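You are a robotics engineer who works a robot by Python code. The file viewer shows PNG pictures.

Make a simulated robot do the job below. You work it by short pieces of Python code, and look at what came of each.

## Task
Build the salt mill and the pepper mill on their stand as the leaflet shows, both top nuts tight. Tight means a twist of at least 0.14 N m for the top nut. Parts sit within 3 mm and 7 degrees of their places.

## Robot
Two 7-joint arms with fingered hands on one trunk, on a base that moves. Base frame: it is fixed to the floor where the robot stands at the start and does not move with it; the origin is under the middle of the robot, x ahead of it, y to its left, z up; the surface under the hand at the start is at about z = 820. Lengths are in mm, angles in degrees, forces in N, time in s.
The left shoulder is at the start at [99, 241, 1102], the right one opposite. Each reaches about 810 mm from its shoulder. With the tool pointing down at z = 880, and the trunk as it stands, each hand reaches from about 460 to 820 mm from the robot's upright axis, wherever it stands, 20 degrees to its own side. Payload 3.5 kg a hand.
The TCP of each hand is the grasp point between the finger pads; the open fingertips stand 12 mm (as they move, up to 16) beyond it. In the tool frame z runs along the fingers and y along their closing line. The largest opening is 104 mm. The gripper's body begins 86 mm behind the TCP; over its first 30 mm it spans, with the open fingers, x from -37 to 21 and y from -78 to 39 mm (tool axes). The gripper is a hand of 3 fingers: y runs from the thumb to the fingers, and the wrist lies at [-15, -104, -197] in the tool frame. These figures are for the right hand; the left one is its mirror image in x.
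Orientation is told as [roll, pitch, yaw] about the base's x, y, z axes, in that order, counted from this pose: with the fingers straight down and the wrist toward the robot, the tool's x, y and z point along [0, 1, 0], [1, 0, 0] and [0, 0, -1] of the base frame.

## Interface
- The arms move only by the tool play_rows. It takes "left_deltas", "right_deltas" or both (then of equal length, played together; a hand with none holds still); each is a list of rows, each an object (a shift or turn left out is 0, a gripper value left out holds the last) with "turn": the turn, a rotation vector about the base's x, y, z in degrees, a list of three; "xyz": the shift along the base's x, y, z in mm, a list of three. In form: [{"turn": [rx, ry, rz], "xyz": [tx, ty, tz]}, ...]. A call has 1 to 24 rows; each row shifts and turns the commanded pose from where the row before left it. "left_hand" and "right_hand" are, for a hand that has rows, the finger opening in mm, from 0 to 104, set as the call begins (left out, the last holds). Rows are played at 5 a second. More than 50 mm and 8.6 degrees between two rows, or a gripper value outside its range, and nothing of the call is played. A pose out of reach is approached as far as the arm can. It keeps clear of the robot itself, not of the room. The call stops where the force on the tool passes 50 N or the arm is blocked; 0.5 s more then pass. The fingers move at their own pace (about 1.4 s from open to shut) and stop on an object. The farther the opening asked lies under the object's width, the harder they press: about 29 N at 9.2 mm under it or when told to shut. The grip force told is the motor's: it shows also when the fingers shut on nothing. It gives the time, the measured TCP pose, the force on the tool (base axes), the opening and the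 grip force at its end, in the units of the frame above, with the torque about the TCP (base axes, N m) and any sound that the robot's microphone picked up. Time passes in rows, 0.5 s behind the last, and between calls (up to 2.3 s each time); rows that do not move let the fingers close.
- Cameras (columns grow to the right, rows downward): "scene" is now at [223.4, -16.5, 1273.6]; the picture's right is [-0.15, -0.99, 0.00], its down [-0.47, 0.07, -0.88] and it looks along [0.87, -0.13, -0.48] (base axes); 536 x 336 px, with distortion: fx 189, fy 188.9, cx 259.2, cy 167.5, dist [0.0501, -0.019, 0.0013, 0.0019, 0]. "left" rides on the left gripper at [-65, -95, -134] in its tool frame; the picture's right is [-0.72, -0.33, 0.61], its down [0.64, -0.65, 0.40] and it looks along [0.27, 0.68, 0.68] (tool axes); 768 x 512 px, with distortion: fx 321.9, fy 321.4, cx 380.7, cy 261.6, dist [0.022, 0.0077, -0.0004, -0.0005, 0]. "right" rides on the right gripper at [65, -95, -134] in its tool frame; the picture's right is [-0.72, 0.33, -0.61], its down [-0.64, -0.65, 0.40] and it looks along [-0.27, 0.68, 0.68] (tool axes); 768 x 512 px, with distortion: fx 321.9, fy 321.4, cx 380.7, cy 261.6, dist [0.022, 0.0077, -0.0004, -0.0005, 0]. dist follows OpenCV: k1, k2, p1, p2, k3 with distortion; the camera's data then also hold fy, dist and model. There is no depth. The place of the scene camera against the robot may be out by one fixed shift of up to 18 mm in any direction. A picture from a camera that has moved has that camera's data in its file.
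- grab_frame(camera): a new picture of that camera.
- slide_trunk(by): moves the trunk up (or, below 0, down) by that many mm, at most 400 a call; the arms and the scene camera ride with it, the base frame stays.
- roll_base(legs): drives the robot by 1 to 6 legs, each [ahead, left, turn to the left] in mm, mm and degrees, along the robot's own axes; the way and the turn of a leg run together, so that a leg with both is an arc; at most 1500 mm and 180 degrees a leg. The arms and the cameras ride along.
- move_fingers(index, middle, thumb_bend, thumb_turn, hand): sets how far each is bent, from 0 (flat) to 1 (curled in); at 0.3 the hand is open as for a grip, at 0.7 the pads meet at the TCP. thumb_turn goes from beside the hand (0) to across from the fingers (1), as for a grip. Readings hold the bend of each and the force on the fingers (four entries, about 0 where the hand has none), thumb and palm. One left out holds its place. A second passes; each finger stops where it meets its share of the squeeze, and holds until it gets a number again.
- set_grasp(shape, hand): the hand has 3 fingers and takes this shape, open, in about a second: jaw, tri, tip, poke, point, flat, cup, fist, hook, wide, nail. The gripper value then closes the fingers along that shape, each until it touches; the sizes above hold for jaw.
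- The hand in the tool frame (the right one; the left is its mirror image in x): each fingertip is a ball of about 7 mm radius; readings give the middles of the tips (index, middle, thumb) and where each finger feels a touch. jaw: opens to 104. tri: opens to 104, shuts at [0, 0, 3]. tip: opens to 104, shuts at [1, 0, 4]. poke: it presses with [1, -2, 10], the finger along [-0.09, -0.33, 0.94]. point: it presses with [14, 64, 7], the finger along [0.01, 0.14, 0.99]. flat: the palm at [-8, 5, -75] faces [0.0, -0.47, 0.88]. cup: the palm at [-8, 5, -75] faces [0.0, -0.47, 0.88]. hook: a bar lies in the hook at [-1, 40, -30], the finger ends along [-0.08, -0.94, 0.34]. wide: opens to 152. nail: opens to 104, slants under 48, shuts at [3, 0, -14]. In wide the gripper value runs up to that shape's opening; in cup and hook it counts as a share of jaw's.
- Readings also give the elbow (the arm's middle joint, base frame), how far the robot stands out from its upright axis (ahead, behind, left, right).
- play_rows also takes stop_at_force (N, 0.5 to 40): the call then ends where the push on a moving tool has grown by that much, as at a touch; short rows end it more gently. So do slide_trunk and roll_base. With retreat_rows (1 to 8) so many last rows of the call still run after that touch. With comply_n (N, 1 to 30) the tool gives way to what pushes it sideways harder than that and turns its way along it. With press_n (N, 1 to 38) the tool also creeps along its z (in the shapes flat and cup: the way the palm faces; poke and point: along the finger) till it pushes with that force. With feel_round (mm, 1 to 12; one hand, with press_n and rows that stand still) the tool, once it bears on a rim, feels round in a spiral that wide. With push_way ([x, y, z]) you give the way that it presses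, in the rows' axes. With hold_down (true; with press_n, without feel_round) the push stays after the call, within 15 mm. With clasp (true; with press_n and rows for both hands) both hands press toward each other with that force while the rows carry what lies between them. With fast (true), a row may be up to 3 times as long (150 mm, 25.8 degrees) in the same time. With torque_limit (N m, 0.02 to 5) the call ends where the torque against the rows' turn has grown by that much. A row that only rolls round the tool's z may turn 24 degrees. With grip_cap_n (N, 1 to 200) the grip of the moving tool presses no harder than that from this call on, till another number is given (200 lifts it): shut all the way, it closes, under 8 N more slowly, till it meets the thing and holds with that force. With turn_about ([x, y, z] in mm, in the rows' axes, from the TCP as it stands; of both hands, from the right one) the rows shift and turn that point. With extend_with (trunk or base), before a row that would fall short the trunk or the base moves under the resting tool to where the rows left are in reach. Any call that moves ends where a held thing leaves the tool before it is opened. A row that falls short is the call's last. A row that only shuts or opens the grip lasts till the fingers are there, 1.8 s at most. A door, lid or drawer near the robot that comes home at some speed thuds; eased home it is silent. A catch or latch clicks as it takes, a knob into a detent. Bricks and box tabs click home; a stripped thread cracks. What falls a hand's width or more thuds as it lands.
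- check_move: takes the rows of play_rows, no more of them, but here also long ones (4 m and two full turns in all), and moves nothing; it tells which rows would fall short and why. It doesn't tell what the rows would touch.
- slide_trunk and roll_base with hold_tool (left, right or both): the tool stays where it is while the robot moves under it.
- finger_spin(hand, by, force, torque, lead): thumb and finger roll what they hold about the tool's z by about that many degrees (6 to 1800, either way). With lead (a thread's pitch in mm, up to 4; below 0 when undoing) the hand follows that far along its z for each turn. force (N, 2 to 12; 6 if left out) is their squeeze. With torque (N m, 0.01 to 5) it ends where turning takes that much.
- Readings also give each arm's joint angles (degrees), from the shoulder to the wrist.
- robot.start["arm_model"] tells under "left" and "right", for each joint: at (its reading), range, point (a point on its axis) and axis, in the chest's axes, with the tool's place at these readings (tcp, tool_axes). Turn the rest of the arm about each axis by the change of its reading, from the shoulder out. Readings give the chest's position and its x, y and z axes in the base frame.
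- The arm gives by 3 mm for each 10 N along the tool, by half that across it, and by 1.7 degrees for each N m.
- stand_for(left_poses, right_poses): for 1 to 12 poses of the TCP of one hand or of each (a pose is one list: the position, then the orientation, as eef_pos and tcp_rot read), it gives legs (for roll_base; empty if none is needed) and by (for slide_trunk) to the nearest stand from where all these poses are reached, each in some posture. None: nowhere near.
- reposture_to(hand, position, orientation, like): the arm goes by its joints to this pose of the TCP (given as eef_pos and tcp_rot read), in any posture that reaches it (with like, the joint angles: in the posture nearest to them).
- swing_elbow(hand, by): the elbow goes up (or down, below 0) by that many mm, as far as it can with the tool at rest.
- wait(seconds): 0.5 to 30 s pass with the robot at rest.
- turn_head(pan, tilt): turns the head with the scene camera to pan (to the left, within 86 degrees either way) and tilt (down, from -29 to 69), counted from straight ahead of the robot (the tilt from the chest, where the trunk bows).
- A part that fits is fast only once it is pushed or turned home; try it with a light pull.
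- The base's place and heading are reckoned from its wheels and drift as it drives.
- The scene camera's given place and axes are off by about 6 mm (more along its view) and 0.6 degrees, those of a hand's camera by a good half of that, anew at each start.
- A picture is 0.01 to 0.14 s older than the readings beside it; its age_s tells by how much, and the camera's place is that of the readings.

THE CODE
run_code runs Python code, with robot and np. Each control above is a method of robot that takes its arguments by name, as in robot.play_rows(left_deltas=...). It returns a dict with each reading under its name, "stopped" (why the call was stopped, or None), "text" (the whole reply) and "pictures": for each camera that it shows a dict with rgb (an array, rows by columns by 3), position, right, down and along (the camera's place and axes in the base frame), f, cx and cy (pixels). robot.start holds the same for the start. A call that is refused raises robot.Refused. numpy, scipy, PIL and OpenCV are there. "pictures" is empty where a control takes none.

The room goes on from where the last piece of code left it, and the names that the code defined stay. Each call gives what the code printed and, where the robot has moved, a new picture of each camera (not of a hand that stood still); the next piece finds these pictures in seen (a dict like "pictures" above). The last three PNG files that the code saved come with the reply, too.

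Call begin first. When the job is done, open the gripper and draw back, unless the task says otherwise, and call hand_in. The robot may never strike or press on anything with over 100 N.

Request:
begin()

```text
The code runs in /workdir/runs/start0.
t: 0.0
left_eef_pos: [426.4, 203.8, 1059.9]
left_tcp_rot: [-0.1, 0.0, 0.0]
left_force: [0.3, -0.1, 0.3]
left_ft_torque: [-0.01, 0.0, 0.0]
left_grip_width: 103.7
left_gripper_force: 0.1
left_shape: jaw
left_bend: [0.3, 0.3, 0.3, 0.97]
left_finger forces: [0.0, 0.0, 0.0, 0.1, 0.0, 0.0]
left_fingertips: [[-6.5, 57.9, 2.6], [11.1, 59.3, 4.5], [0.3, -58.9, 2.4]]
left_joint angles: [98.9, 49.4, -45.7, 135.9, 79.0, -115.2, 73.9]
left_elbow: [313.5, 456.9, 1108.7]
right_eef_pos: [531.7, -197.3, 1058.7]
right_tcp_rot: [0.1, 0.0, 0.0]
right_force: [0.2, -0.4, -0.1]
right_ft_torque: [-0.02, 0.02, 0.0]
right_grip_width: 103.5
right_gripper_force: 0.1
right_shape: jaw
right_bend: [0.3, 0.3, 0.3, 0.97]
right_finger forces: [0.1, 0.0, 0.0, 0.1, 0.0, 0.0]
right_fingertips: [[5.6, 57.7, 3.2], [-11.0, 58.7, 4.4], [-1.0, -59.2, 1.7]]
right_joint angles: [90.3, 36.6, -41.1, 114.2, 58.1, -115.2, 53.3]
right_elbow: [348.5, -406.9, 1071.5]
trunk travel left (down, up): [-200.0, 554.0]
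robot x, y, heading: [0.0, -2.1, -0.1]
stands out: [608.0, 240.0, 530.0, 480.0]
chest position: [78.6, -0.1, 1106.1]
chest axes: [[0.9752, 0.0, -0.2213], [0.0, 1.0, 0.0], [0.2213, 0.0, 0.9752]]
head pan, tilt: [-8.5, 28.6]
at 0 s; pictures: scene, right, left
```

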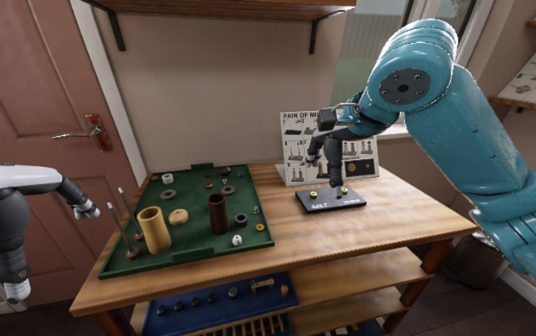

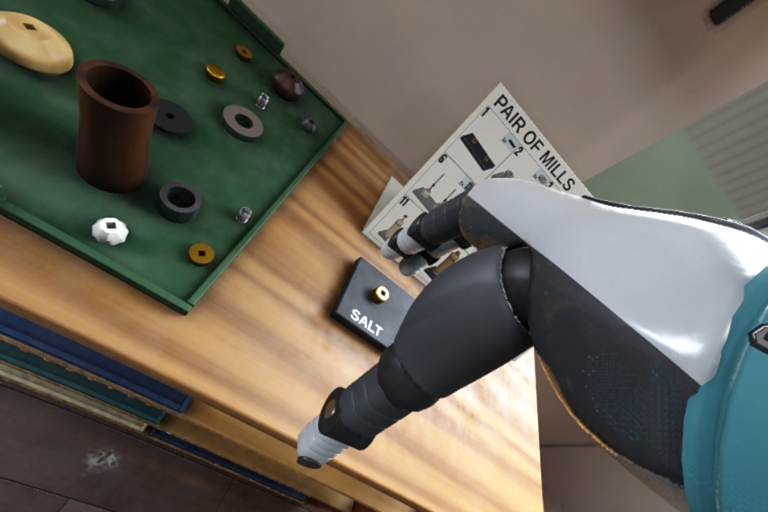

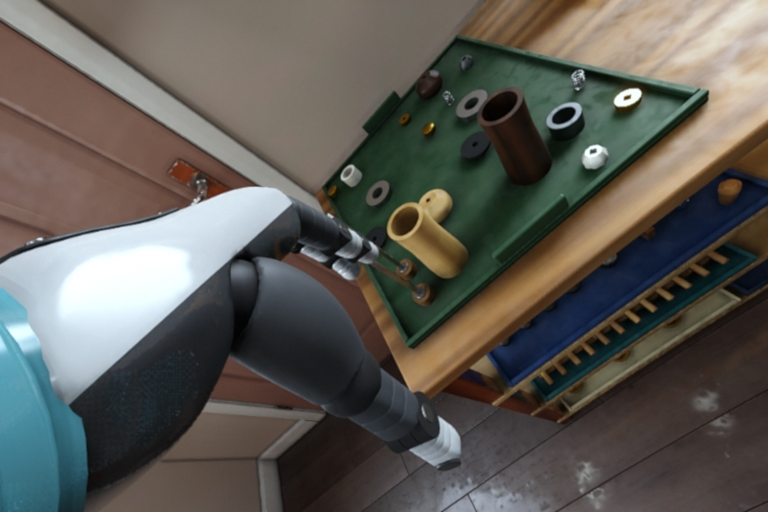

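```python
import json, cv2
from PIL import Image
s=robot.start
for k,v in s.items():
    if k not in('pictures','text'): print(k, v)
for c,p in s['pictures'].items():
    print(c,{k:(v if k!='rgb' else v.shape) for k,v in p.items()})
Image.fromarray(s['pictures']['scene']['rgb']).resize((1608,1008),Image.LANCZOS).save('s.png')
print([m for m in dir(robot) if not m.startswith('_')])
```

```text
stopped None
t 0.0
left_eef_pos [426.4, 203.8, 1059.9]
left_tcp_rot [-0.1, 0.0, 0.0]
left_force [0.3, -0.1, 0.3]
left_ft_torque [-0.01, 0.0, 0.0]
left_grip_width 103.7
left_gripper_force 0.1
left_shape jaw
left_bend [0.3, 0.3, 0.3, 0.97]
left_finger forces [0.0, 0.0, 0.0, 0.1, 0.0, 0.0]
left_fingertips [[-6.5, 57.9, 2.6], [11.1, 59.3, 4.5], [0.3, -58.9, 2.4]]
left_joint angles [98.9, 49.4, -45.7, 135.9, 79.0, -115.2, 73.9]
left_elbow [313.5, 456.9, 1108.7]
right_eef_pos [531.7, -197.3, 1058.7]
right_tcp_rot [0.1, 0.0, 0.0]
right_force [0.2, -0.4, -0.1]
right_ft_torque [-0.02, 0.02, 0.0]
right_grip_width 103.5
right_gripper_force 0.1
right_shape jaw
right_bend [0.3, 0.3, 0.3, 0.97]
right_finger forces [0.1, 0.0, 0.0, 0.1, 0.0, 0.0]
right_fingertips [[5.6, 57.7, 3.2], [-11.0, 58.7, 4.4], [-1.0, -59.2, 1.7]]
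right_joint angles [90.3, 36.6, -41.1, 114.2, 58.1, -115.2, 53.3]
right_elbow [348.5, -406.9, 1071.5]
trunk travel left (down, up) [-200.0, 554.0]
robot x, y, heading [0.0, -2.1, -0.1]
stands out [608.0, 240.0, 530.0, 480.0]
chest position [78.6, -0.1, 1106.1]
chest axes [[0.9752, 0.0, -0.2213], [0.0, 1.0, 0.0], [0.2213, 0.0, 0.9752]]
head pan, tilt [-8.5, 28.6]
arm_model {'left': {'at': [98.89, 49.44, -45.72, 135.86, 78.98, -115.17, 73.85], 'range': [[-66.0, 170.0], [-23.0, 147.0], [-147.0, 147.0], [2.0, 144.0], [-164.0, 164.0], [-115.0, 115.0], [-172.0, 172.0]], 'point': [[20.0, 173.5, 0.0], [20.0, 240.5, 0.0], [78.1, 309.3, 9.1], [226.1, 456.3, 52.5], [233.4, 384.4, 112.1], [202.7, 219.8, 200.5], [244.7, 219.9, 164.9]], 'axis': [[0.0, -1.0, 0.0], [-0.1545, 0.0, 0.988], [-0.6424, -0.7597, -0.1004], [0.6347, -0.454, -0.6254], [0.1619, 0.8694, -0.4668], [-0.6203, -0.2782, -0.7333], [-0.7634, -0.0002, 0.6459]], 'slides': [False, False, False, False, False, False, False], 'tcp': [348.2, 204.8, 31.2], 'tool_axes': [[-0.0002, 1.0, 0.0], [0.9753, 0.0002, 0.221], [0.221, 0.0001, -0.9753]]}, 'right': {'at': [90.31, 36.57, -41.14, 114.2, 58.11, -115.16, 53.33], 'range': [[-66.0, 170.0], [-23.0, 147.0], [-147.0, 147.0], [2.0, 144.0], [-164.0, 164.0], [-115.0, 115.0], [-172.0, 172.0]], 'point': [[20.0, -173.5, 0.0], [20.0, -240.5, 0.0], [92.7, -294.4, 0.4], [273.4, -405.0, 23.0], [301.2, -349.7, 93.2], [305.8, -212.2, 223.3], [347.8, -212.2, 187.7]], 'axis': [[0.0, -1.0, 0.0], [0.0054, 0.0, -1.0], [0.8031, -0.5958, 0.0043], [-0.4522, -0.6048, 0.6555], [0.0246, 0.7262, 0.687], [0.5182, -0.597, 0.6125], [0.7633, -0.0003, -0.646]], 'slides': [False, False, False, False, False, False, False], 'tcp': [451.3, -197.2, 54.0], 'tool_axes': [[-0.0001, 1.0, -0.0005], [0.9753, 0.0002, 0.2208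], [0.2208, -0.0004, -0.9753]]}}
scene {'position': array([ 223.4,  -16.5, 1273.6]), 'right': array([-0.1477, -0.989 ,  0.    ]), 'down': array([-0.4739,  0.0708, -0.8777]), 'along': array([ 0.8681, -0.1297, -0.4792]), 'f': 189.0, 'cx': 259.2, 'cy': 167.5, 'fy': 188.9, 'dist': array([ 0.0501, -0.019 ,  0.0013,  0.0019,  0.    ]), 'model': 'radial', 'age_s': 0.037, 'rgb': (336, 536, 3)}
right {'position': array([ 436.8, -131. , 1193.1]), 'right': array([ 0.3265, -0.7178,  0.6149]), 'down': array([-0.652 , -0.642 , -0.4033]), 'along': array([ 0.6843, -0.2694, -0.6777]), 'f': 321.9, 'cx': 380.7, 'cy': 261.6, 'fy': 321.4, 'dist': array([ 0.022 ,  0.0077, -0.0004, -0.0005,  0.    ]), 'model': 'radial', 'age_s': 0.023, 'rgb': (512, 768, 3)}
left {'position': array([ 329.8,  139.5, 1193. ]), 'right': array([-0.3251, -0.7191, -0.6142]), 'down': array([-0.6519,  0.6409, -0.4052]), 'along': array([ 0.6851,  0.2687, -0.6772]), 'f': 321.9, 'cx': 380.7, 'cy': 261.6, 'fy': 321.4, 'dist': array([ 0.022 ,  0.0077, -0.0004, -0.0005,  0.    ]), 'model': 'radial', 'age_s': 0.032, 'rgb': (512, 768, 3)}
['Refused', 'start']
at 0 s; pictures: s.png
```

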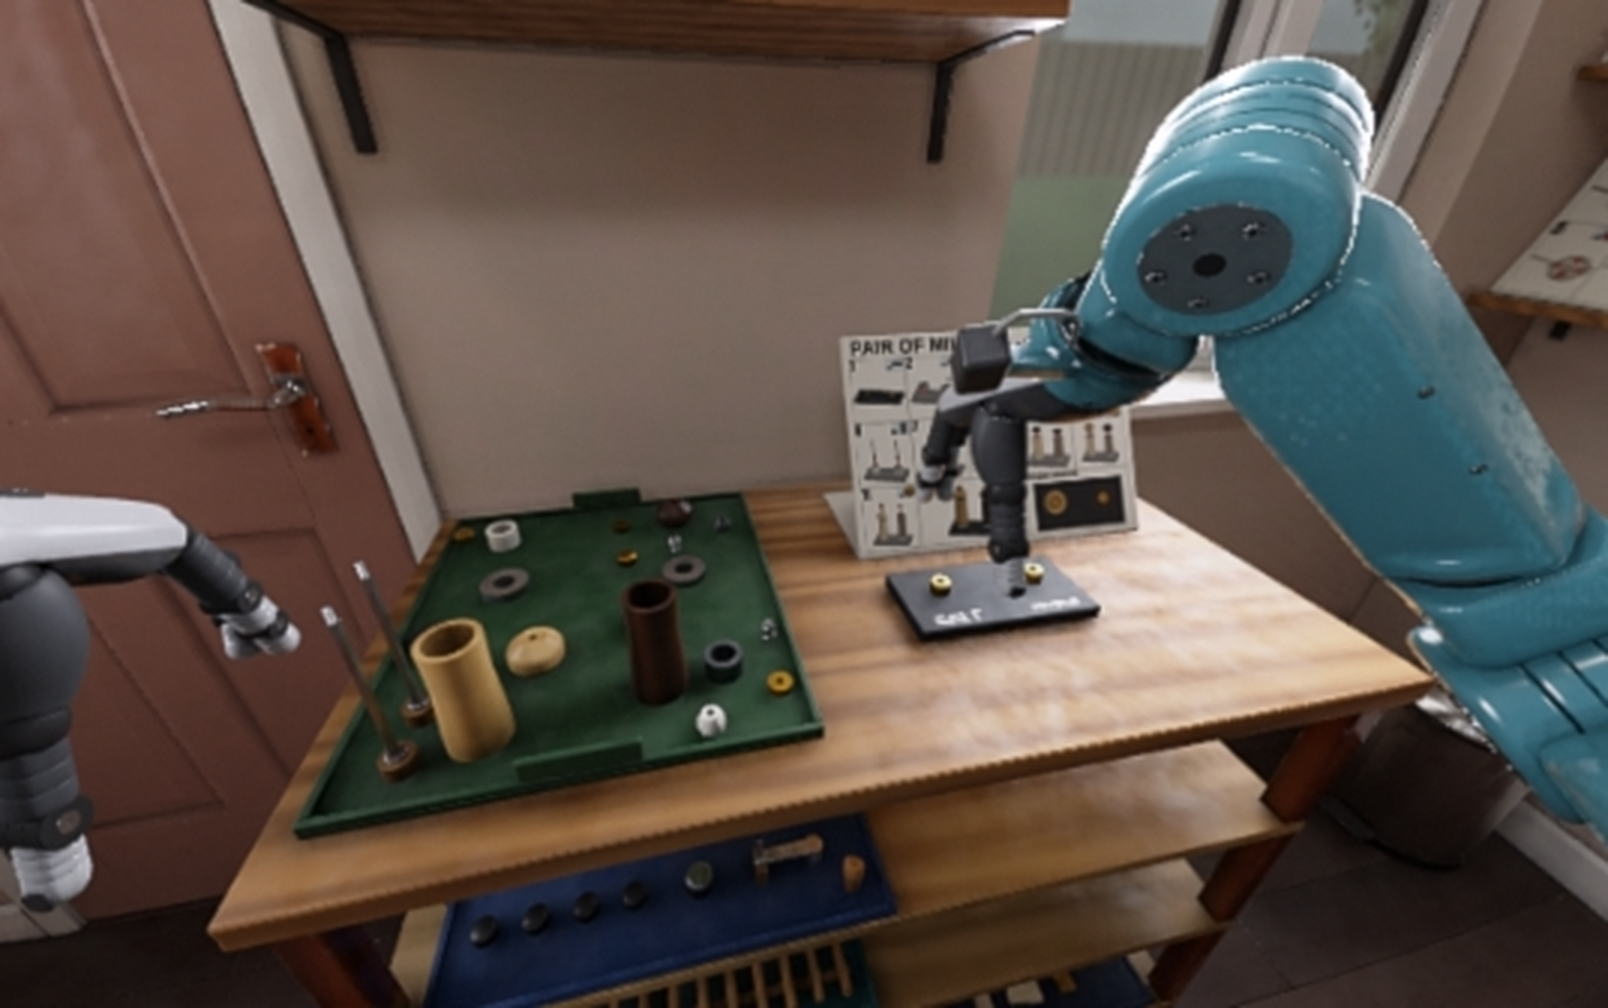

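```python
lib = r'''
import numpy as np, cv2
from PIL import Image, ImageDraw
from scipy.spatial.transform import Rotation as Rot
np.set_printoptions(precision=2,suppress=True,linewidth=160)
R0=np.array([[0,1,0],[1,0,0],[0,0,-1.]]).T
def rpy2R(r): return Rot.from_euler('xyz',r,degrees=True).as_matrix()@R0
def R2rpy(R): return Rot.from_matrix(R@R0.T).as_euler('xyz',degrees=True)
def KD(p): return np.array([[p['f'],0,p['cx']],[0,p.get('fy',p['f']),p['cy']],[0,0,1.]]),np.array(p['dist'],float)
def camR(p):
    M=np.array([p['right'],p['down'],p['along']],float).T
    u,_,vt=np.linalg.svd(M); return u@vt
def ray(p,u,v):
    K,D=KD(p)
    x=cv2.undistortPointsIter(np.array([[[u,v]]],float),K,D,None,None,(3,50,1e-8))[0,0]
    d=camR(p)@np.array([x[0],x[1],1.]); return np.array(p['position'],float),d/np.linalg.norm(d)
def onz(p,u,v,z):
    o,d=ray(p,u,v); return o+d*(z-o[2])/d[2]
def proj(p,P):
    K,D=KD(p); P=np.atleast_2d(np.array(P,float)); c=(P-p['position'])@camR(p)
    r=cv2.projectPoints(c.reshape(-1,1,3),np.zeros(3),np.zeros(3),K,D)[0].reshape(-1,2)
    return r[0] if len(r)==1 else r
def tri(obs):
    A=np.zeros((3,3));b=np.zeros(3);rs=[]
    for p,u,v in obs:
        o,d=ray(p,u,v);M=np.eye(3)-np.outer(d,d);A+=M;b+=M@o;rs.append((o,M))
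    X=np.linalg.solve(A,b); return X,[round(float(np.linalg.norm(M@(X-o))),2) for o,M in rs]
def crop(p,box,sc,name,grid=0,gamma=1.0):
    a=p['rgb'] if isinstance(p,dict) else p
    if gamma!=1: a=(255*(a/255.)**gamma).astype(np.uint8)
    box=[int(b) for b in box]
    im=Image.fromarray(a).crop(box); im=im.resize((int(im.width*sc),int(im.height*sc)),Image.BICUBIC)
    if grid:
        d=ImageDraw.Draw(im)
        for x in range((box[0]//grid+1)*grid,box[2],grid):
            X=(x+.5-box[0])*sc; d.line([X,0,X,8],fill='yellow'); d.text((X+2,8),str(x),fill='yellow')
        for y in range((box[1]//grid+1)*grid,box[3],grid):
            Y=(y+.5-box[1])*sc; d.line([0,Y,8,Y],fill='yellow'); d.text((10,Y-4),str(y),fill='yellow')
    if name: im.save(name)
    return im
def ortho(p,x0,x1,y0,y1,z,sc,name=None,grid=10,gamma=1.0):
    # top view: up=+x, left=+y
    H=int((x1-x0)*sc);W=int((y1-y0)*sc)
    xs=x1-(np.arange(H)+.5)/sc; ys=y1-(np.arange(W)+.5)/sc
    X,Y=np.meshgrid(xs,ys,indexing='ij'); P=np.stack([X,Y,np.full_like(X,z)],-1).reshape(-1,3)
    uv=fproj(p,P).reshape(H,W,2).astype(np.float32)
    a=cv2.remap(p['rgb'],uv[...,0],uv[...,1],cv2.INTER_CUBIC)
    if gamma!=1: a=(255*(a/255.)**gamma).astype(np.uint8)
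    im=Image.fromarray(a)
    if grid:
        d=ImageDraw.Draw(im)
        for x in np.arange(np.ceil(x0/grid)*grid,x1,grid):
            r=(x1-x)*sc; d.line([0,r,8,r],fill='yellow'); d.text((10,r-5),'%g'%x,fill='yellow')
            for y in np.arange(np.ceil(y0/grid)*grid,y1,grid):
                c=(y1-y)*sc; d.line([c-1,r,c+1,r],fill='cyan'); d.line([c,r-1,c,r+1],fill='cyan')
        for y in np.arange(np.ceil(y0/grid)*grid,y1,grid):
            c=(y1-y)*sc; d.line([c,0,c,8],fill='yellow'); d.text((c-8,10),'%g'%y,fill='yellow')
    if name: im.save(name)
    return im
def fproj(p,P):
    c=(P-p['position'])@camR(p); z=np.maximum(c[:,2],1e-3); x=c[:,0]/z;y=c[:,1]/z
    k1,k2,p1,p2,k3=p['dist']; r2=x*x+y*y; f=1+k1*r2+k2*r2*r2+k3*r2**3
    xd=x*f+2*p1*x*y+p2*(r2+2*x*x); yd=y*f+p1*(r2+2*y*y)+2*p2*x*y
    o=np.stack([p['f']*xd+p['cx'],p.get('fy',p['f'])*yd+p['cy']],-1); o[(c[:,2]<1)|(r2>3.5)]=-100; return o
def virt(p,target,fov,size,name=None,up=(0,0,1),gamma=1.0):
    o=np.array(p['position'],float); a=np.array(target,float)-o; a/=np.linalg.norm(a)
    r=np.cross(a,up); r/=np.linalg.norm(r); dn=np.cross(a,r)
    W,H=size; f=W/2/np.tan(np.radians(fov/2))
    U,V=np.meshgrid(np.arange(W)-W/2+.5,np.arange(H)-H/2+.5)
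    P=o+100*(a+U[...,None]/f*r+V[...,None]/f*dn)
    uv=fproj(p,P.reshape(-1,3)).reshape(H,W,2).astype(np.float32)
    im=cv2.remap(p['rgb'],uv[...,0],uv[...,1],cv2.INTER_CUBIC)
    if gamma!=1: im=(255*(im/255.)**gamma).astype(np.uint8)
    if name: Image.fromarray(im).save(name)
    return dict(rgb=im,position=o,right=r,down=dn,along=a,f=f,fy=f,cx=W/2-.5,cy=H/2-.5,dist=np.zeros(5))
'''
open('lib.py','w').write(lib); exec(lib)
P0=s['pictures']
sc=P0['scene']
for n,(u,v) in dict(trayFL=(298,830),trayFR=(822,735),trayBR=(742,495),trayBL=(455,520),standFL=(922,640),standFR=(1100,615),standBL=(887,580),leafBL=(858,558),leafBR=(1138,530),tabFL=(212,935),tabFR=(1430,678),tabBL=(445,518)).items():
    print(n,onz(sc,u/3,v/3,820))
print(tri([(sc,940/3,582/3),(P0['right'],380,293)]))
print(tri([(sc,780/3,682/3),(P0['right'],201,254),(P0['left'],627,98)]))
print(tri([(sc,840/3,337/3),(P0['right'],501,83)]))
print(tri([(sc,858/3,558/3),(P0['right'],363,232)]))
```

```text
trayFL [561.79 322.01 820.  ]
trayFR [ 583.86 -112.74  820.  ]
trayBR [1080.66  -82.95  820.  ]
trayBL [1063.99  368.49  820.  ]
standFL [ 694.25 -254.61  820.  ]
standFR [ 707.32 -482.52  820.  ]
standBL [ 810.71 -251.4   820.  ]
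leafBL [ 866.49 -227.38  820.  ]
leafBR [ 880.21 -663.48  820.  ]
tabFL [489.52 338.56 820.  ]
tabFR [ 569.34 -754.07  820.  ]
tabBL [1072.96  385.89  820.  ]
(array([ 680.48, -259.32,  911.43]), [1.41, 1.41])
(array([616.18, -79.54, 850.18]), [7.2, 3.76, 4.6])
(array([1032.62, -226.09, 1083.26]), [7.45, 7.45])
(array([ 791.62, -208.76,  868.6 ]), [6.16, 6.16])
at 0 s; pictures: none, as the robot has not moved
```

```python
print(tri([(P0['right'],201,254),(P0['left'],627,98)]))
print(tri([(P0['right'],110,230),(P0['left'],595,156)]))
print(tri([(P0['right'],190,311),(P0['left'],708,93)]))
print(tri([(P0['right'],346,122),(P0['left'],458,37)]))
print(tri([(P0['right'],242,122),(P0['left'],471,103)]))
print(tri([(P0['right'],118,85),(P0['left'],501,106)]))
for n,(u,v) in dict(socketL=(380,293),standFL=(332,316),standBL=(360,258),leafBL=(363,232)).items():
    print(n,onz(P0['right'],u,v,820),onz(P0['right'],u,v,840))
ortho(P0['right'],480,1100,-400,300,825,1.5,'a.png',grid=50)
ortho(P0['left'],480,1100,-300,400,825,1.5,'b.png',grid=50)
```

```text
(array([617.19, -81.25, 842.16]), [0.08, 0.08])
(array([583.38, -13.05, 840.83]), [0.33, 0.33])
(array([ 563.56, -113.96,  834.42]), [1.54, 1.54])
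(array([1003.5 ,  -79.27,  846.56]), [0.01, 0.01])
(array([808.9 ,  10.09, 850.  ]), [1.87, 1.87])
(array([634.8 ,  34.08, 947.76]), [1.4, 1.4])
socketL [ 758.73 -302.64  820.  ] [ 741.48 -293.44  840.  ]
standFL [ 670.2  -250.85  820.  ] [ 657.69 -244.42  840.  ]
standBL [ 787.86 -244.07  820.  ] [ 769.05 -238.01  840.  ]
leafBL [ 838.69 -225.48  820.  ] [ 817.14 -220.42  840.  ]
at 0 s; pictures: a.png, b.png
```

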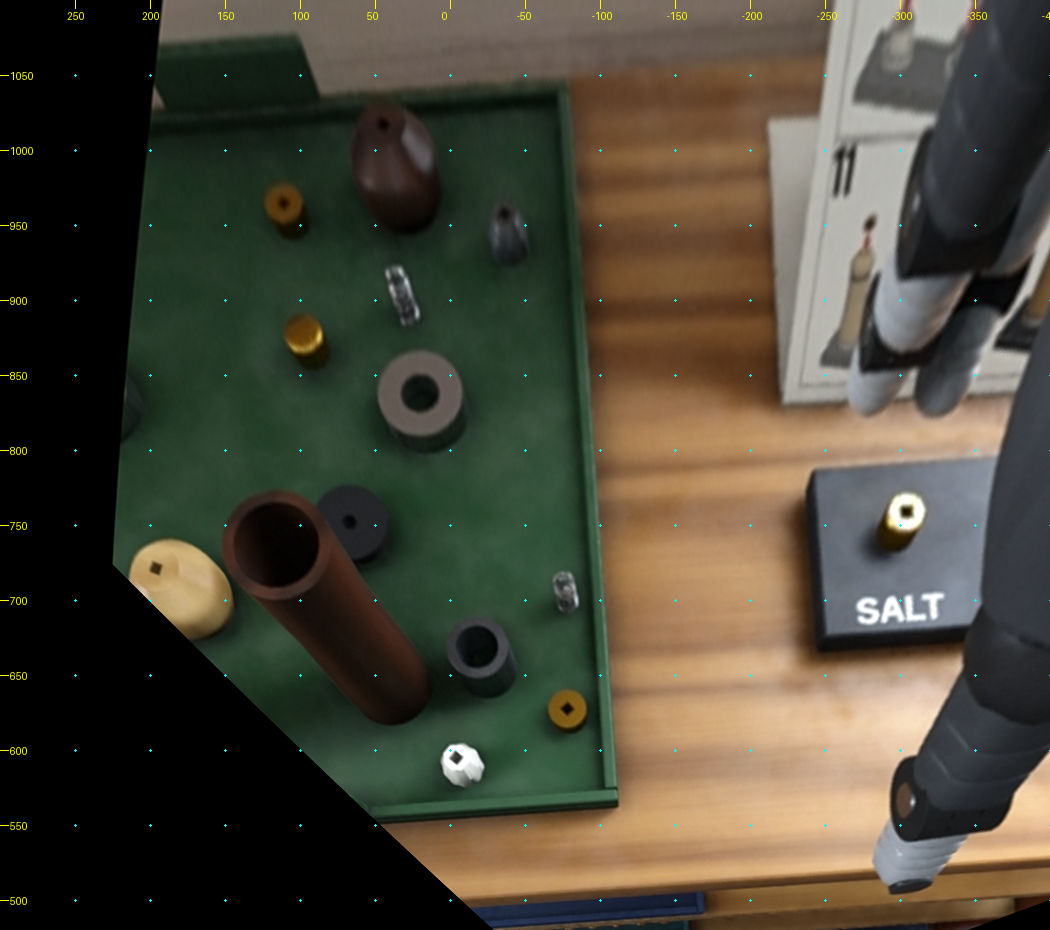

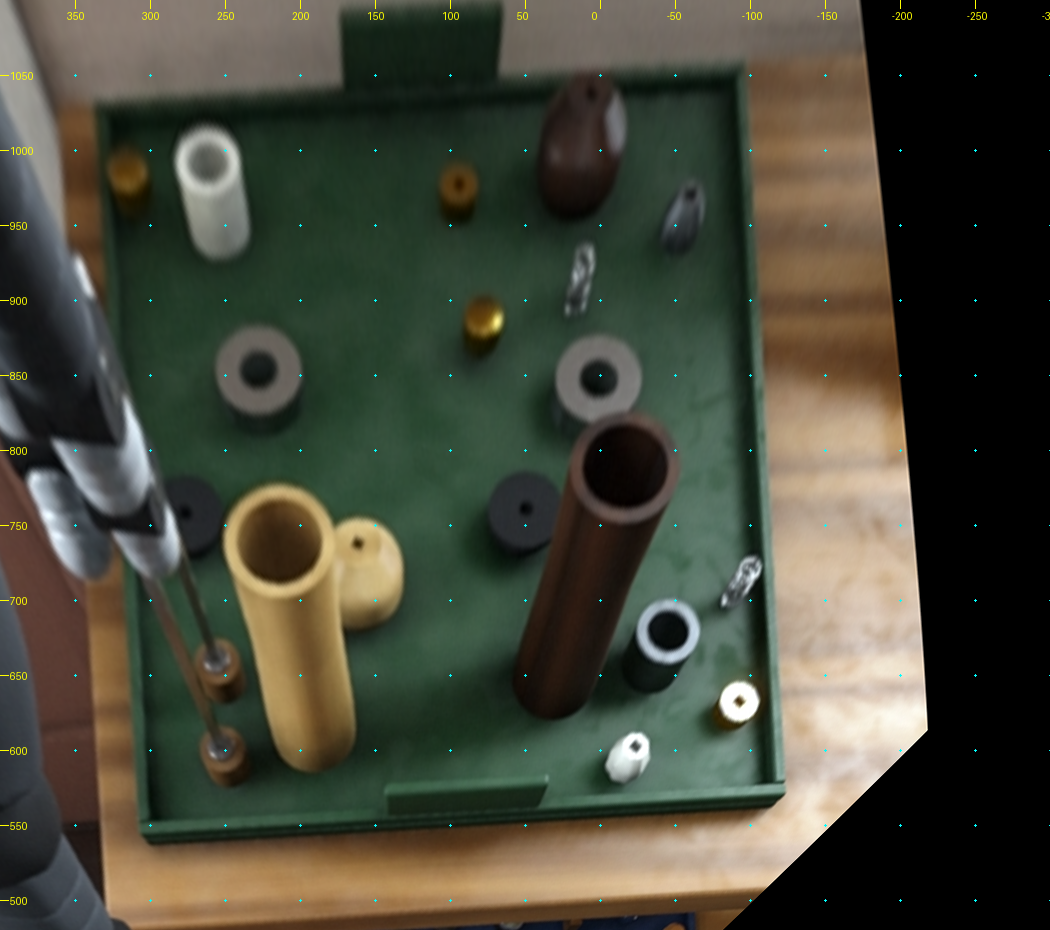

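```python
lib2 = r'''
ST=dict(robot.start) if 'ST' not in globals() else ST
def upd(r):
    for k,v in r.items():
        if k not in('pictures',): ST[k]=v
    if r.get('stopped'): print('STOPPED:',r['stopped'])
    return r
def pos(h): return np.array(ST[h+'_eef_pos'],float)
def rot(h): return rpy2R(ST[h+'_tcp_rot'])
def show(h):
    print(h,'t',ST['t'],'pos',ST[h+'_eef_pos'],'rot',ST[h+'_tcp_rot'],'F',ST[h+'_force'],'T',ST[h+'_ft_torque'],'w',ST[h+'_grip_width'],'gf',ST[h+'_gripper_force'],'J',ST[h+'_joint angles'])
def mkrows(p0,Ra,p1,Rb,step=40,astep=8,n=None):
    d=np.array(p1,float)-p0; rv=Rot.from_matrix(Rb@Ra.T).as_rotvec(degrees=True)
    if n is None: n=max(1,int(np.ceil(max(np.linalg.norm(d)/step,np.linalg.norm(rv)/astep))))
    return [dict(xyz=(d/n).tolist(),turn=(rv/n).tolist()) for _ in range(n)]
def asR(r,h):
    if r is None: return rot(h)
    r=np.array(r,float); return r if r.shape==(3,3) else rpy2R(r)
def play(h,rows,hand=None,**kw):
    r=None
    for i in range(0,len(rows),24):
        a={h+'_deltas':rows[i:i+24]}
        if hand is not None: a[h+'_hand']=hand
        r=upd(robot.play_rows(**a,**kw))
        if r['stopped']: break
    return r
def goto(h,p=None,r=None,step=40,astep=8,hand=None,quiet=False,**kw):
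    p=pos(h) if p is None else p
    res=play(h,mkrows(pos(h),rot(h),p,asR(r,h),step,astep),hand,**kw)
    if not quiet: show(h)
    return res
def rel(h,d,step=40,hand=None,turn=(0,0,0),astep=8,quiet=False,**kw):
    d=np.array(d,float);t=np.array(turn,float)
    n=max(1,int(np.ceil(max(np.linalg.norm(d)/step,np.linalg.norm(t)/astep))))
    res=play(h,[dict(xyz=(d/n).tolist(),turn=(t/n).tolist())]*n,hand,**kw)
    if not quiet: show(h)
    return res
def chk(h,p,r=None):
    rows=mkrows(pos(h),rot(h),p,asR(r,h),n=8)
    return robot.check_move(**{h+'_deltas':rows})['text']
def grab(c):
    r=robot.grab_frame(camera=c); return r['pictures'][c]
'''
open('lib2.py','w').write(lib2); exec(lib2)
print(chk('right',[640,-450,1060],[0,-30,-10]))
r=upd(robot.turn_head(pan=-60,tilt=25)); print(r['text']); a=grab('scene')
r=upd(robot.turn_head(pan=60,tilt=25)); b=grab('scene')
r=upd(robot.turn_head(pan=-10,tilt=30))
Image.fromarray(np.vstack([a['rgb'],b['rgb']])).resize((1072,1344)).save('a.png')
```

```text
every row is in reach
right fingertips at the last pose, as now bent (base frame): [[692.0, -453.0, 1087.0], [690.0, -470.0, 1086.0], [590.0, -441.0, 1029.0]]
t: 1.6
left_eef_pos: [426.4, 203.8, 1059.9]
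left_tcp_rot: [-0.1, 0.0, 0.0]
left_force: [0.9, -0.5, 0.7]
left_ft_torque: [0.0, -0.01, 0.0]
left_grip_width: 103.7
left_gripper_force: 0.0
left_shape: jaw
left_bend: [0.3, 0.3, 0.3, 0.97]
left_finger forces: [0.0, 0.0, 0.0, 0.0, 0.1, 0.1]
left_fingertips: [[-6.5, 57.9, 2.6], [11.1, 59.3, 4.5], [0.3, -58.9, 2.4]]
left_joint angles: [98.9, 49.4, -45.7, 135.9, 79.0, -115.2, 73.9]
left_elbow: [313.5, 456.9, 1108.7]
right_eef_pos: [531.7, -197.3, 1058.7]
right_tcp_rot: [0.1, 0.0, 0.0]
right_force: [-0.6, -0.1, 0.4]
right_ft_torque: [0.03, -0.02, 0.01]
right_grip_width: 103.5
right_gripper_force: 0.1
right_shape: jaw
right_bend: [0.3, 0.3, 0.3, 0.97]
right_finger forces: [0.0, 0.0, 0.1, 0.1, 0.0, 0.0]
right_fingertips: [[5.6, 57.7, 3.2], [-11.0, 58.7, 4.4], [-1.0, -59.2, 1.7]]
right_joint angles: [90.3, 36.6, -41.1, 114.2, 58.1, -115.2, 53.3]
right_elbow: [348.5, -406.9, 1071.5]
trunk travel left (down, up): [-200.0, 554.0]
robot x, y, heading: [0.0, -2.1, -0.1]
stands out: [608.0, 240.0, 530.0, 480.0]
chest position: [78.6, -0.1, 1106.1]
chest axes: [[0.9752, 0.0, -0.2213], [0.0, 1.0, 0.0], [0.2213, 0.0, 0.9752]]
head pan, tilt: [-60.0, 25.0]
at 6 s; pictures: scene, a.png
```

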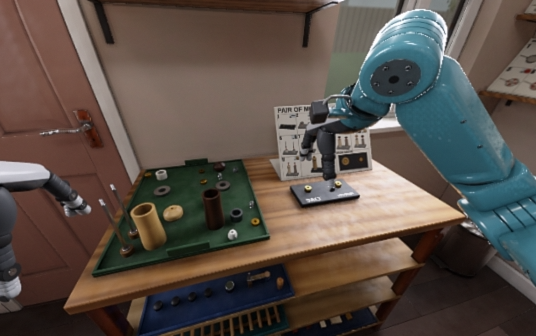

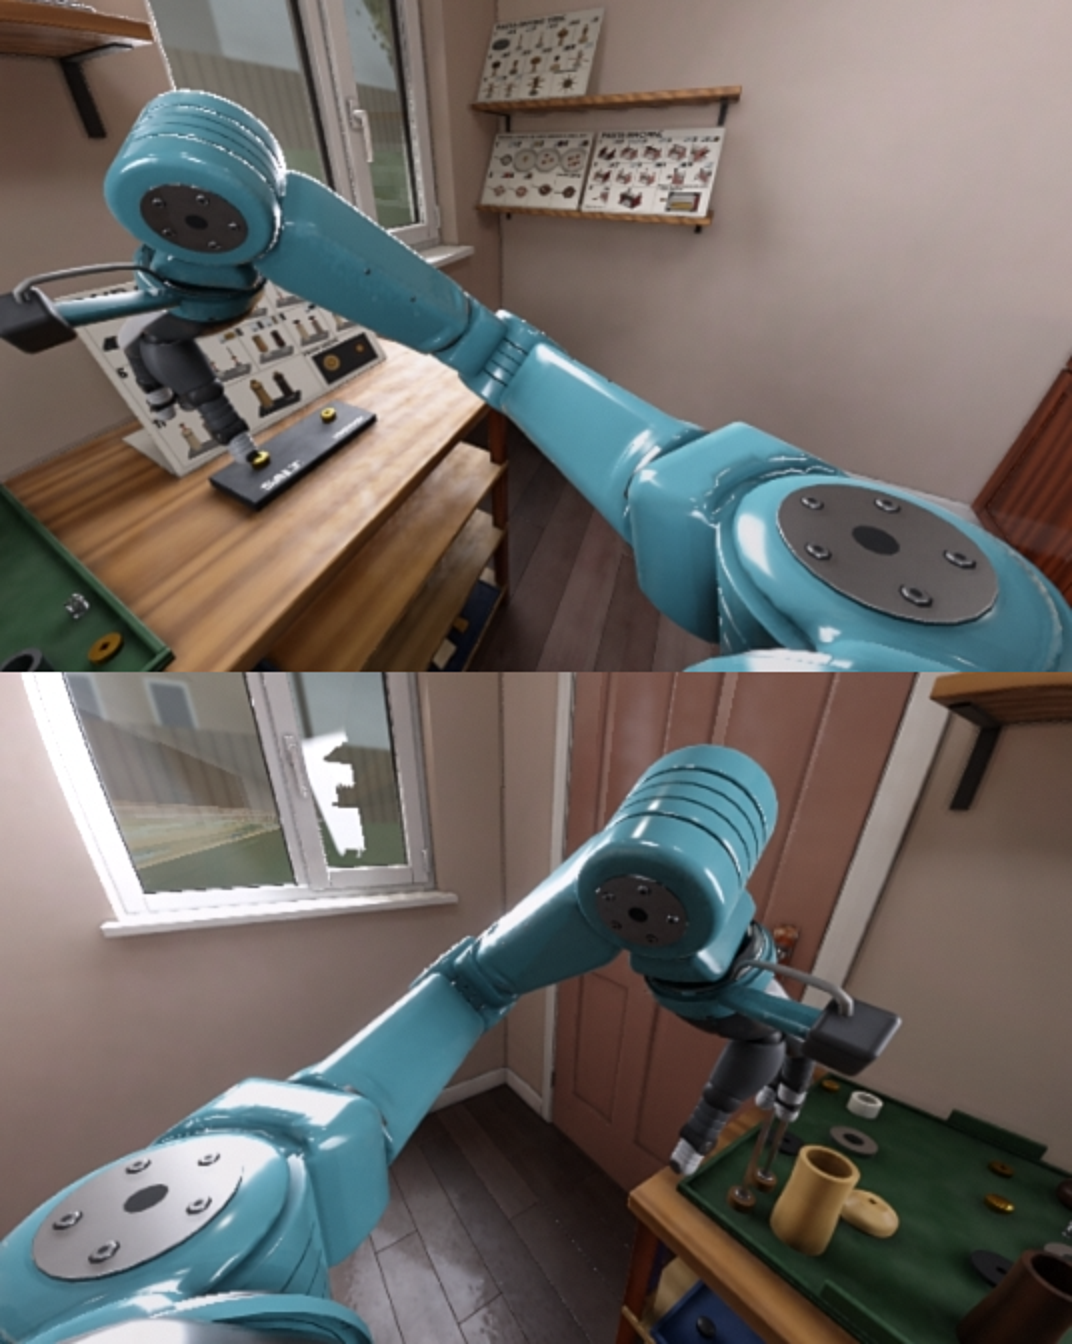

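```python
r=goto('right',[660,-500,1040],[0,-30,-10])
print(r['text'][:100], r['pictures'].keys())
L1=grab('right')
```

```text
right t 8.1 pos [661.7, -504.7, 1038.5] rot [-0.2, -30.0, -9.9] F [0.6, -0.3, -0.5] T [0.01, 0.0, 0.03] w 103.8 gf 0.1 J [69.9, 69.2, -35.5, 89.8, 50.7, -51.0, 27.1]
t: 8.1
left_eef_pos: [426.4, 203.9, 1059.9]
left_tcp_rot: [-0.1, 0.0, 0.0]
left_force: [0.1, 0.7, -0 dict_keys([])
at 8 s; pictures: scene, right
```

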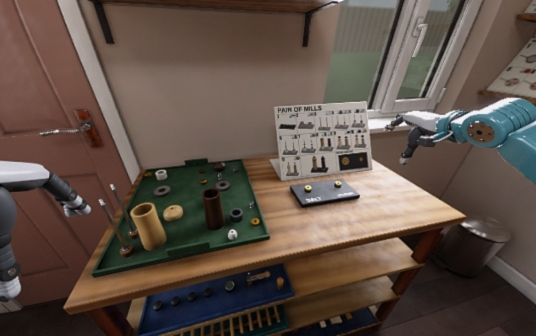

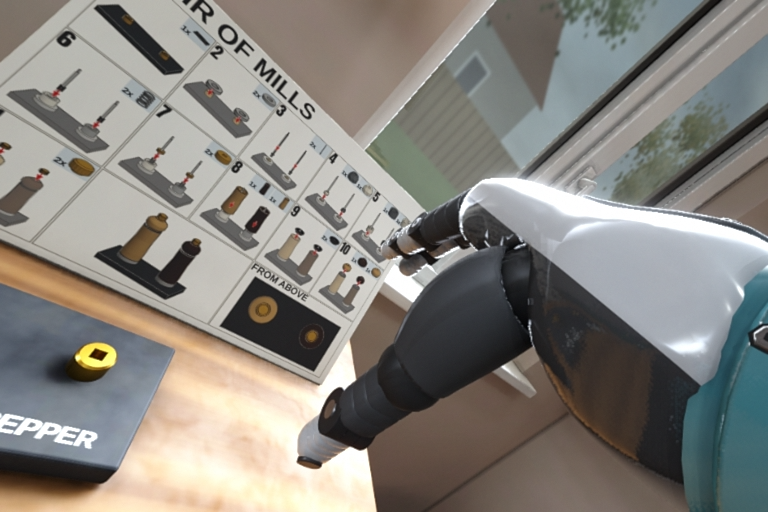

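```python
S1=seen['scene']; L1=seen['right']
print(L1['position'])
crop(S1,(260,90,390,215),8,'a.png',grid=10)
print(tri([(S1,371.5,169),(L1,320,384)]))
print(tri([(S1,338,184),(L1,97,354)]))
print(tri([(S1,346,161),(L1,263,309)]))
print(tri([(S1,361,159),(L1,312,335)]))
virt(L1,[880,-440,940],85,(1400,1000),'b.png');
upd(robot.wait(seconds=0.5)); show('right')
```

```text
[ 526.5 -415.6 1107.5]
(array([ 840.37, -629.16,  843.  ]), [8.88, 8.88])
(array([ 739.04, -409.12,  862.05]), [5.73, 5.73])
(array([ 865.32, -513.09,  879.82]), [7.57, 7.57])
(array([ 871.24, -587.16,  879.62]), [7.79, 7.79])
right t 8.6 pos [661.7, -504.3, 1038.3] rot [-0.2, -30.1, -9.7] F [-0.3, 0.1, 0.0] T [0.0, 0.03, 0.02] w 103.8 gf 0.0 J [69.9, 69.2, -35.5, 90.0, 50.4, -51.0, 27.3]
at 9 s; pictures: scene, a.png, b.png
```

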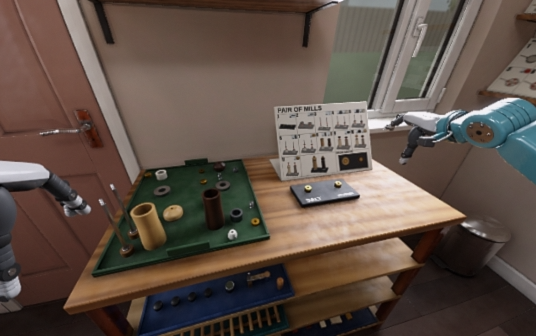

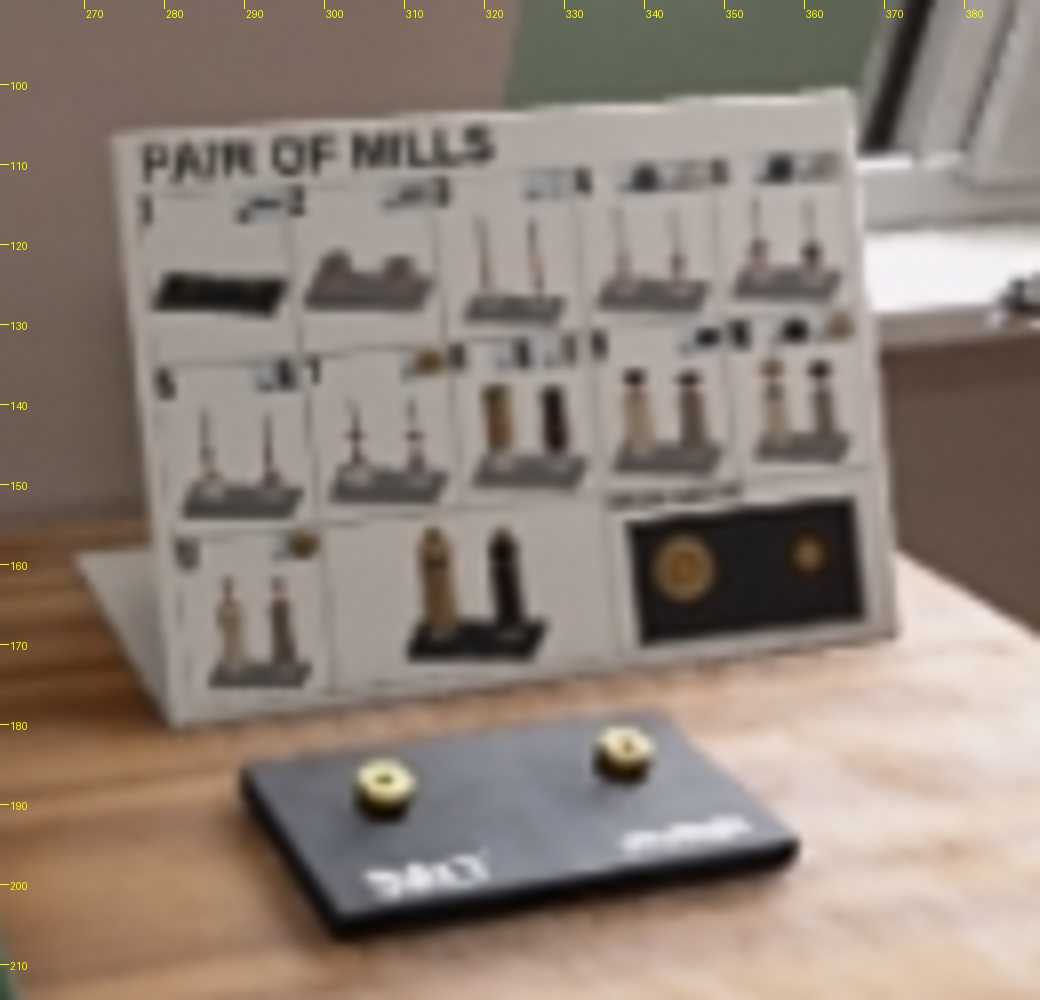

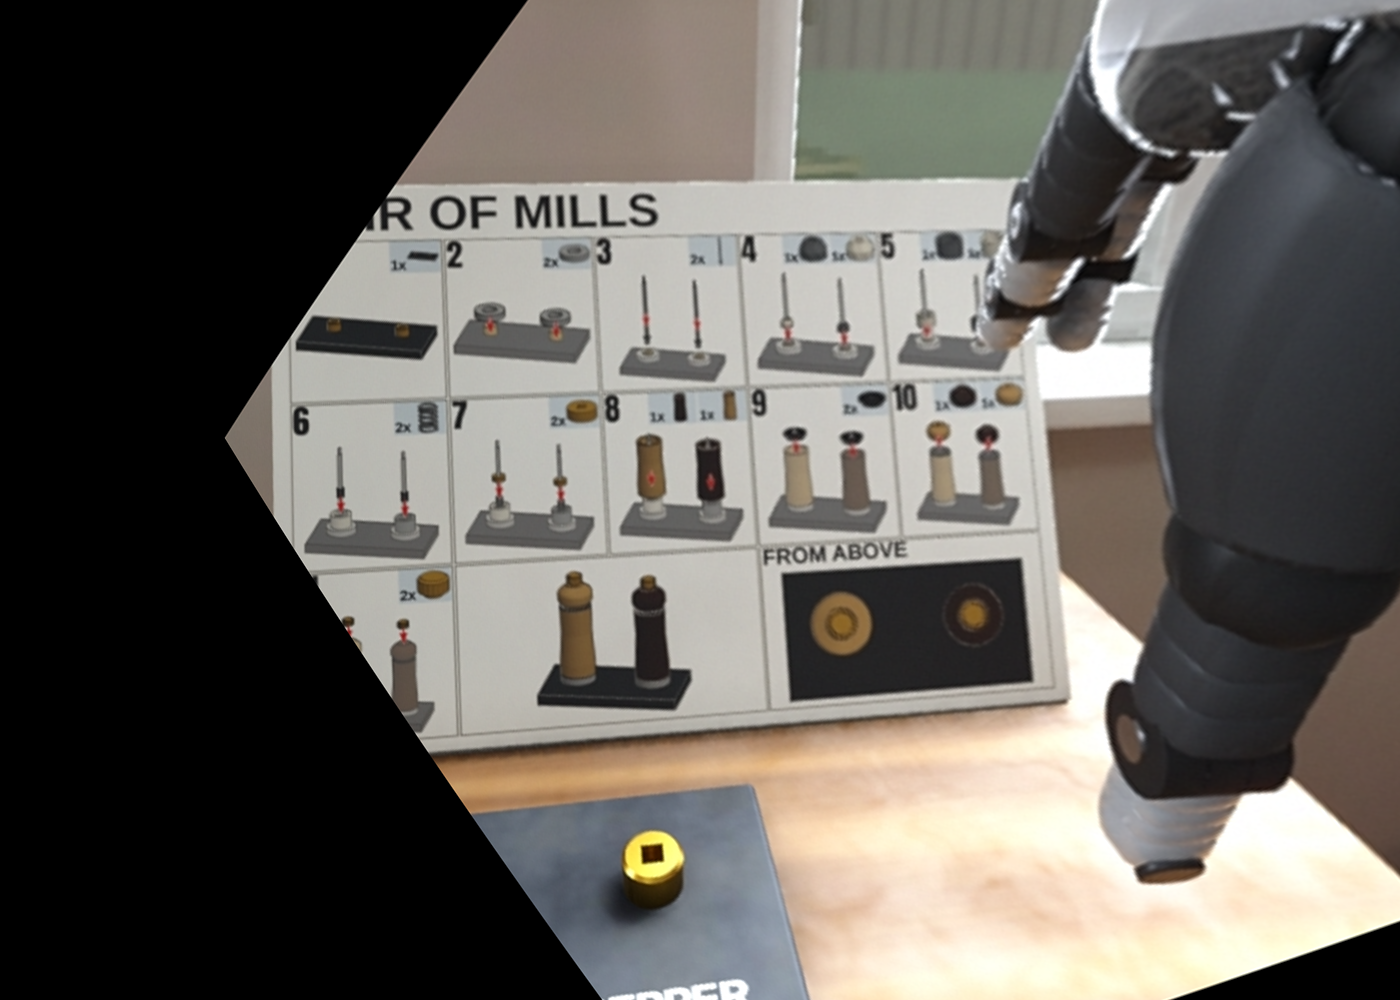

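```python
goto('right',[720,-400,1010],[0,-30,-10]); L2=grab('right')
virt(L2,[880,-360,950],85,(1400,1000),'a.png');
```

```text
right t 9.8 pos [719.2, -396.3, 1011.9] rot [-0.2, -29.8, -10.4] F [0.7, 0.0, 0.0] T [0.04, 0.01, 0.0] w 103.8 gf 0.0 J [74.7, 51.7, -41.6, 89.3, 31.3, -59.2, 39.1]
at 10 s; pictures: scene, right, a.png
```

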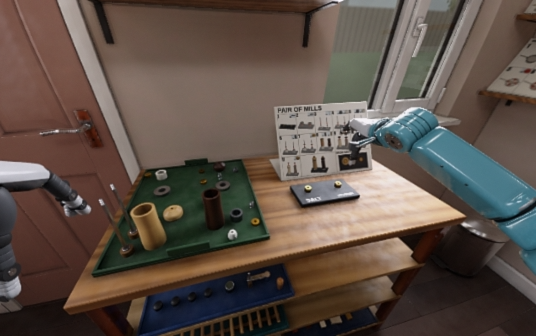

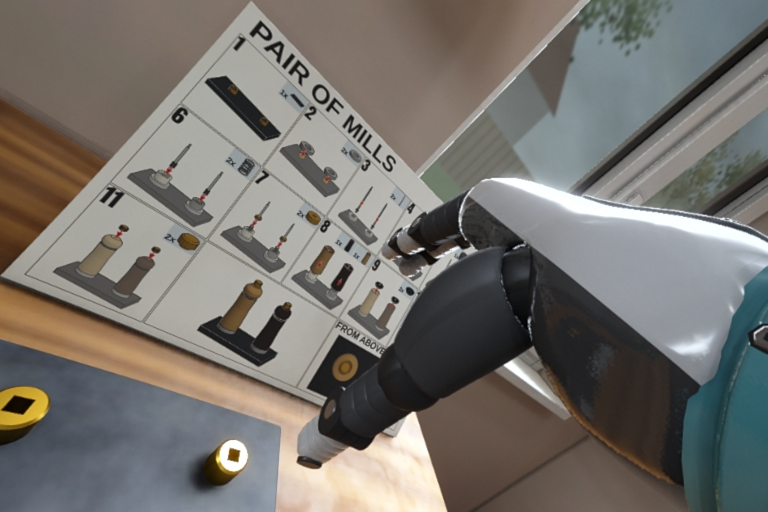

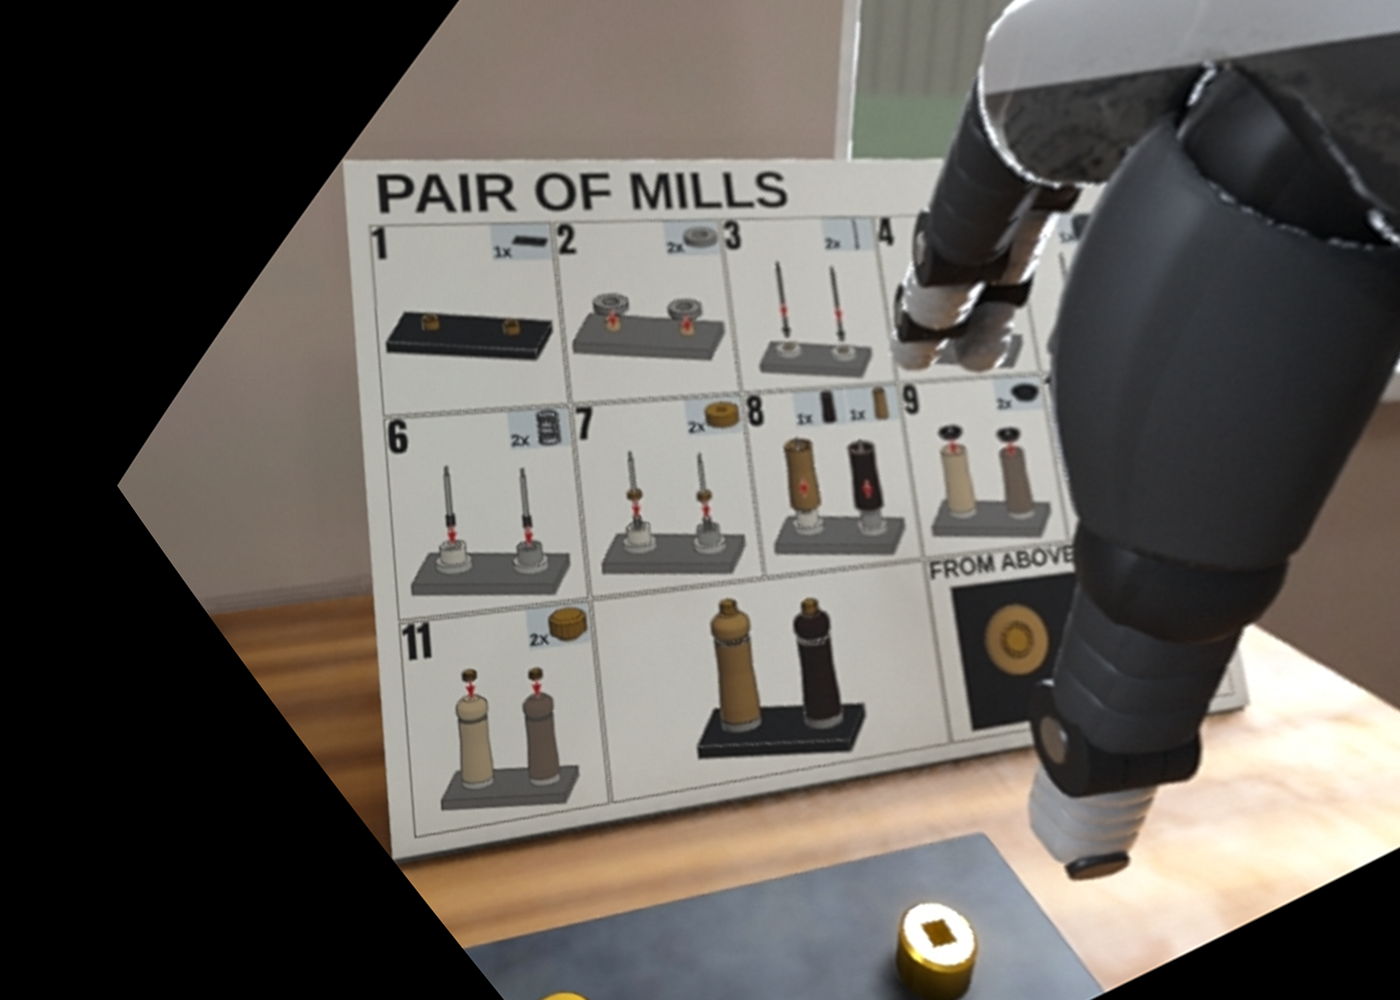

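```python
print('pepper socket',tri([(L1,97,354),(L2,233,454)]))
print('salt socket',tri([(P0['right'],381,293),(L2,18,405)]))
print('top-left',tri([(P0['right'],501,83),(L2,252,1)]))
print('BL',tri([(P0['right'],363,232),(L2,0,277)]))
print('above L',tri([(L1,263,309),(L2,345,367)]))
print('6',tri([(L1,66,38),(L2,180,115)]))
print('2',tri([(L1,217,52),(L2,311,112)]))
print('4',tri([(L1,333,158),(L2,411,207)]))
print('BR',tri([(L1,320,384),(L2,394,437)]))
print('stand BR',tri([(L1,174,349),(L2,280,426)]))
```

```text
pepper socket (array([ 737.33, -410.93,  855.46]), [0.14, 0.14])
salt socket (array([ 733.13, -290.52,  849.77]), [0.97, 0.97])
top-left (array([ 985.  , -216.6 , 1084.93]), [0.43, 0.43])
BL (array([ 830.37, -224.27,  824.55]), [2.35, 2.35])
above L (array([ 868.04, -516.61,  868.22]), [0.5, 0.5])
6 (array([ 917.59, -234.11,  974.53]), [0.26, 0.26])
2 (array([ 967.  , -312.61, 1050.64]), [0.22, 0.22])
4 (array([ 975.42, -474.81, 1051.46]), [0.55, 0.55])
BR (array([ 848.71, -643.47,  824.41]), [0.58, 0.58])
stand BR (array([ 786.26, -456.8 ,  838.27]), [0.19, 0.19])
at 10 s; pictures: none, as the robot has not moved
```

```python
lib3 = r'''
CAMT={'right':np.array([65,-95,-134.]),'left':np.array([-65,-95,-134.])}
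def gotoc(h,p=None,r=None,tol=0.7,it=2,**kw):
    p=pos(h) if p is None else np.array(p,float); R=asR(r,h)
    res=goto(h,p,R,quiet=True,**kw)
    for i in range(it):
        if res['stopped']: break
        e=np.linalg.norm(pos(h)-p); a=np.linalg.norm(Rot.from_matrix(R@rot(h).T).as_rotvec(degrees=True))
        if e<tol and a<0.3: break
        if e>12: print('far off',e); break
        res=goto(h,p,R,quiet=True)
    show(h); return res
'''
open('lib3.py','w').write(lib3); exec(lib3)
n=np.array([-0.86,-0.04,0.51]);n/=np.linalg.norm(n)
def leafpt(y,z): return np.array([830+(z-822)*0.59+(-y-224)*0.044,y,z])
def leafview(p,name,sc=3.5,y0=-215,y1=-655,s0=-10,s1=315):
    eu=np.array([0.044,-1,0]);eu/=np.linalg.norm(eu); ev=np.array([0.59,0,1.]);ev/=np.linalg.norm(ev)
    o=leafpt(-224,822)
    us=np.arange(-224-y0,-224-y1,1/sc); vs=np.arange(s1,s0,-1/sc)
    U,V=np.meshgrid(us,vs); P=o+U[...,None]*eu+V[...,None]*ev
    uv=fproj(p,P.reshape(-1,3)).reshape(*U.shape,2).astype(np.float32)
    Image.fromarray(cv2.remap(p['rgb'],uv[...,0],uv[...,1],cv2.INTER_CUBIC)).save(name)
R=rpy2R([0,-30,-15])
for y,z in [(-340,1000),(-520,1000)]:
    c=leafpt(y,z)+190*n; t=c-R@CAMT['right']
    print(t,(t-leafpt(y,z))@n, chk('right',t,R))
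```

```text
[ 904.19 -449.01 1028.29] 49.656762764182986 right hand would fall short: row 6, 7, 8 (row 6: the arm is stretched; short by 16.0 mm and 0.0 degrees; no clear posture reaches the last pose from here; it does with the base 100.0 mm ahead and 0.0 to the left and the trunk moved by -150.0; with extend_with the robot looks for a place from which the rows are in reach)
right fingertips at the last pose, as now bent (base frame): [[955.0, -455.0, 1054.0], [952.0, -472.0, 1053.0], [855.0, -435.0, 996.0]]
[ 912.11 -629.01 1028.29] 49.65676276418298 right hand would fall short: row 5, 6, 7, 8 (row 5: the arm is stretched; short by 42.0 mm and 1.0 degrees; no clear posture reaches the last pose from here; it does with the base 141.0 mm ahead and -141.0 to the left; with extend_with the robot looks for a place from which the rows are in reach)
right fingertips at the last pose, as now bent (base frame): [[963.0, -635.0, 1054.0], [960.0, -652.0, 1053.0], [863.0, -615.0, 996.0]]
at 10 s; pictures: scene
```

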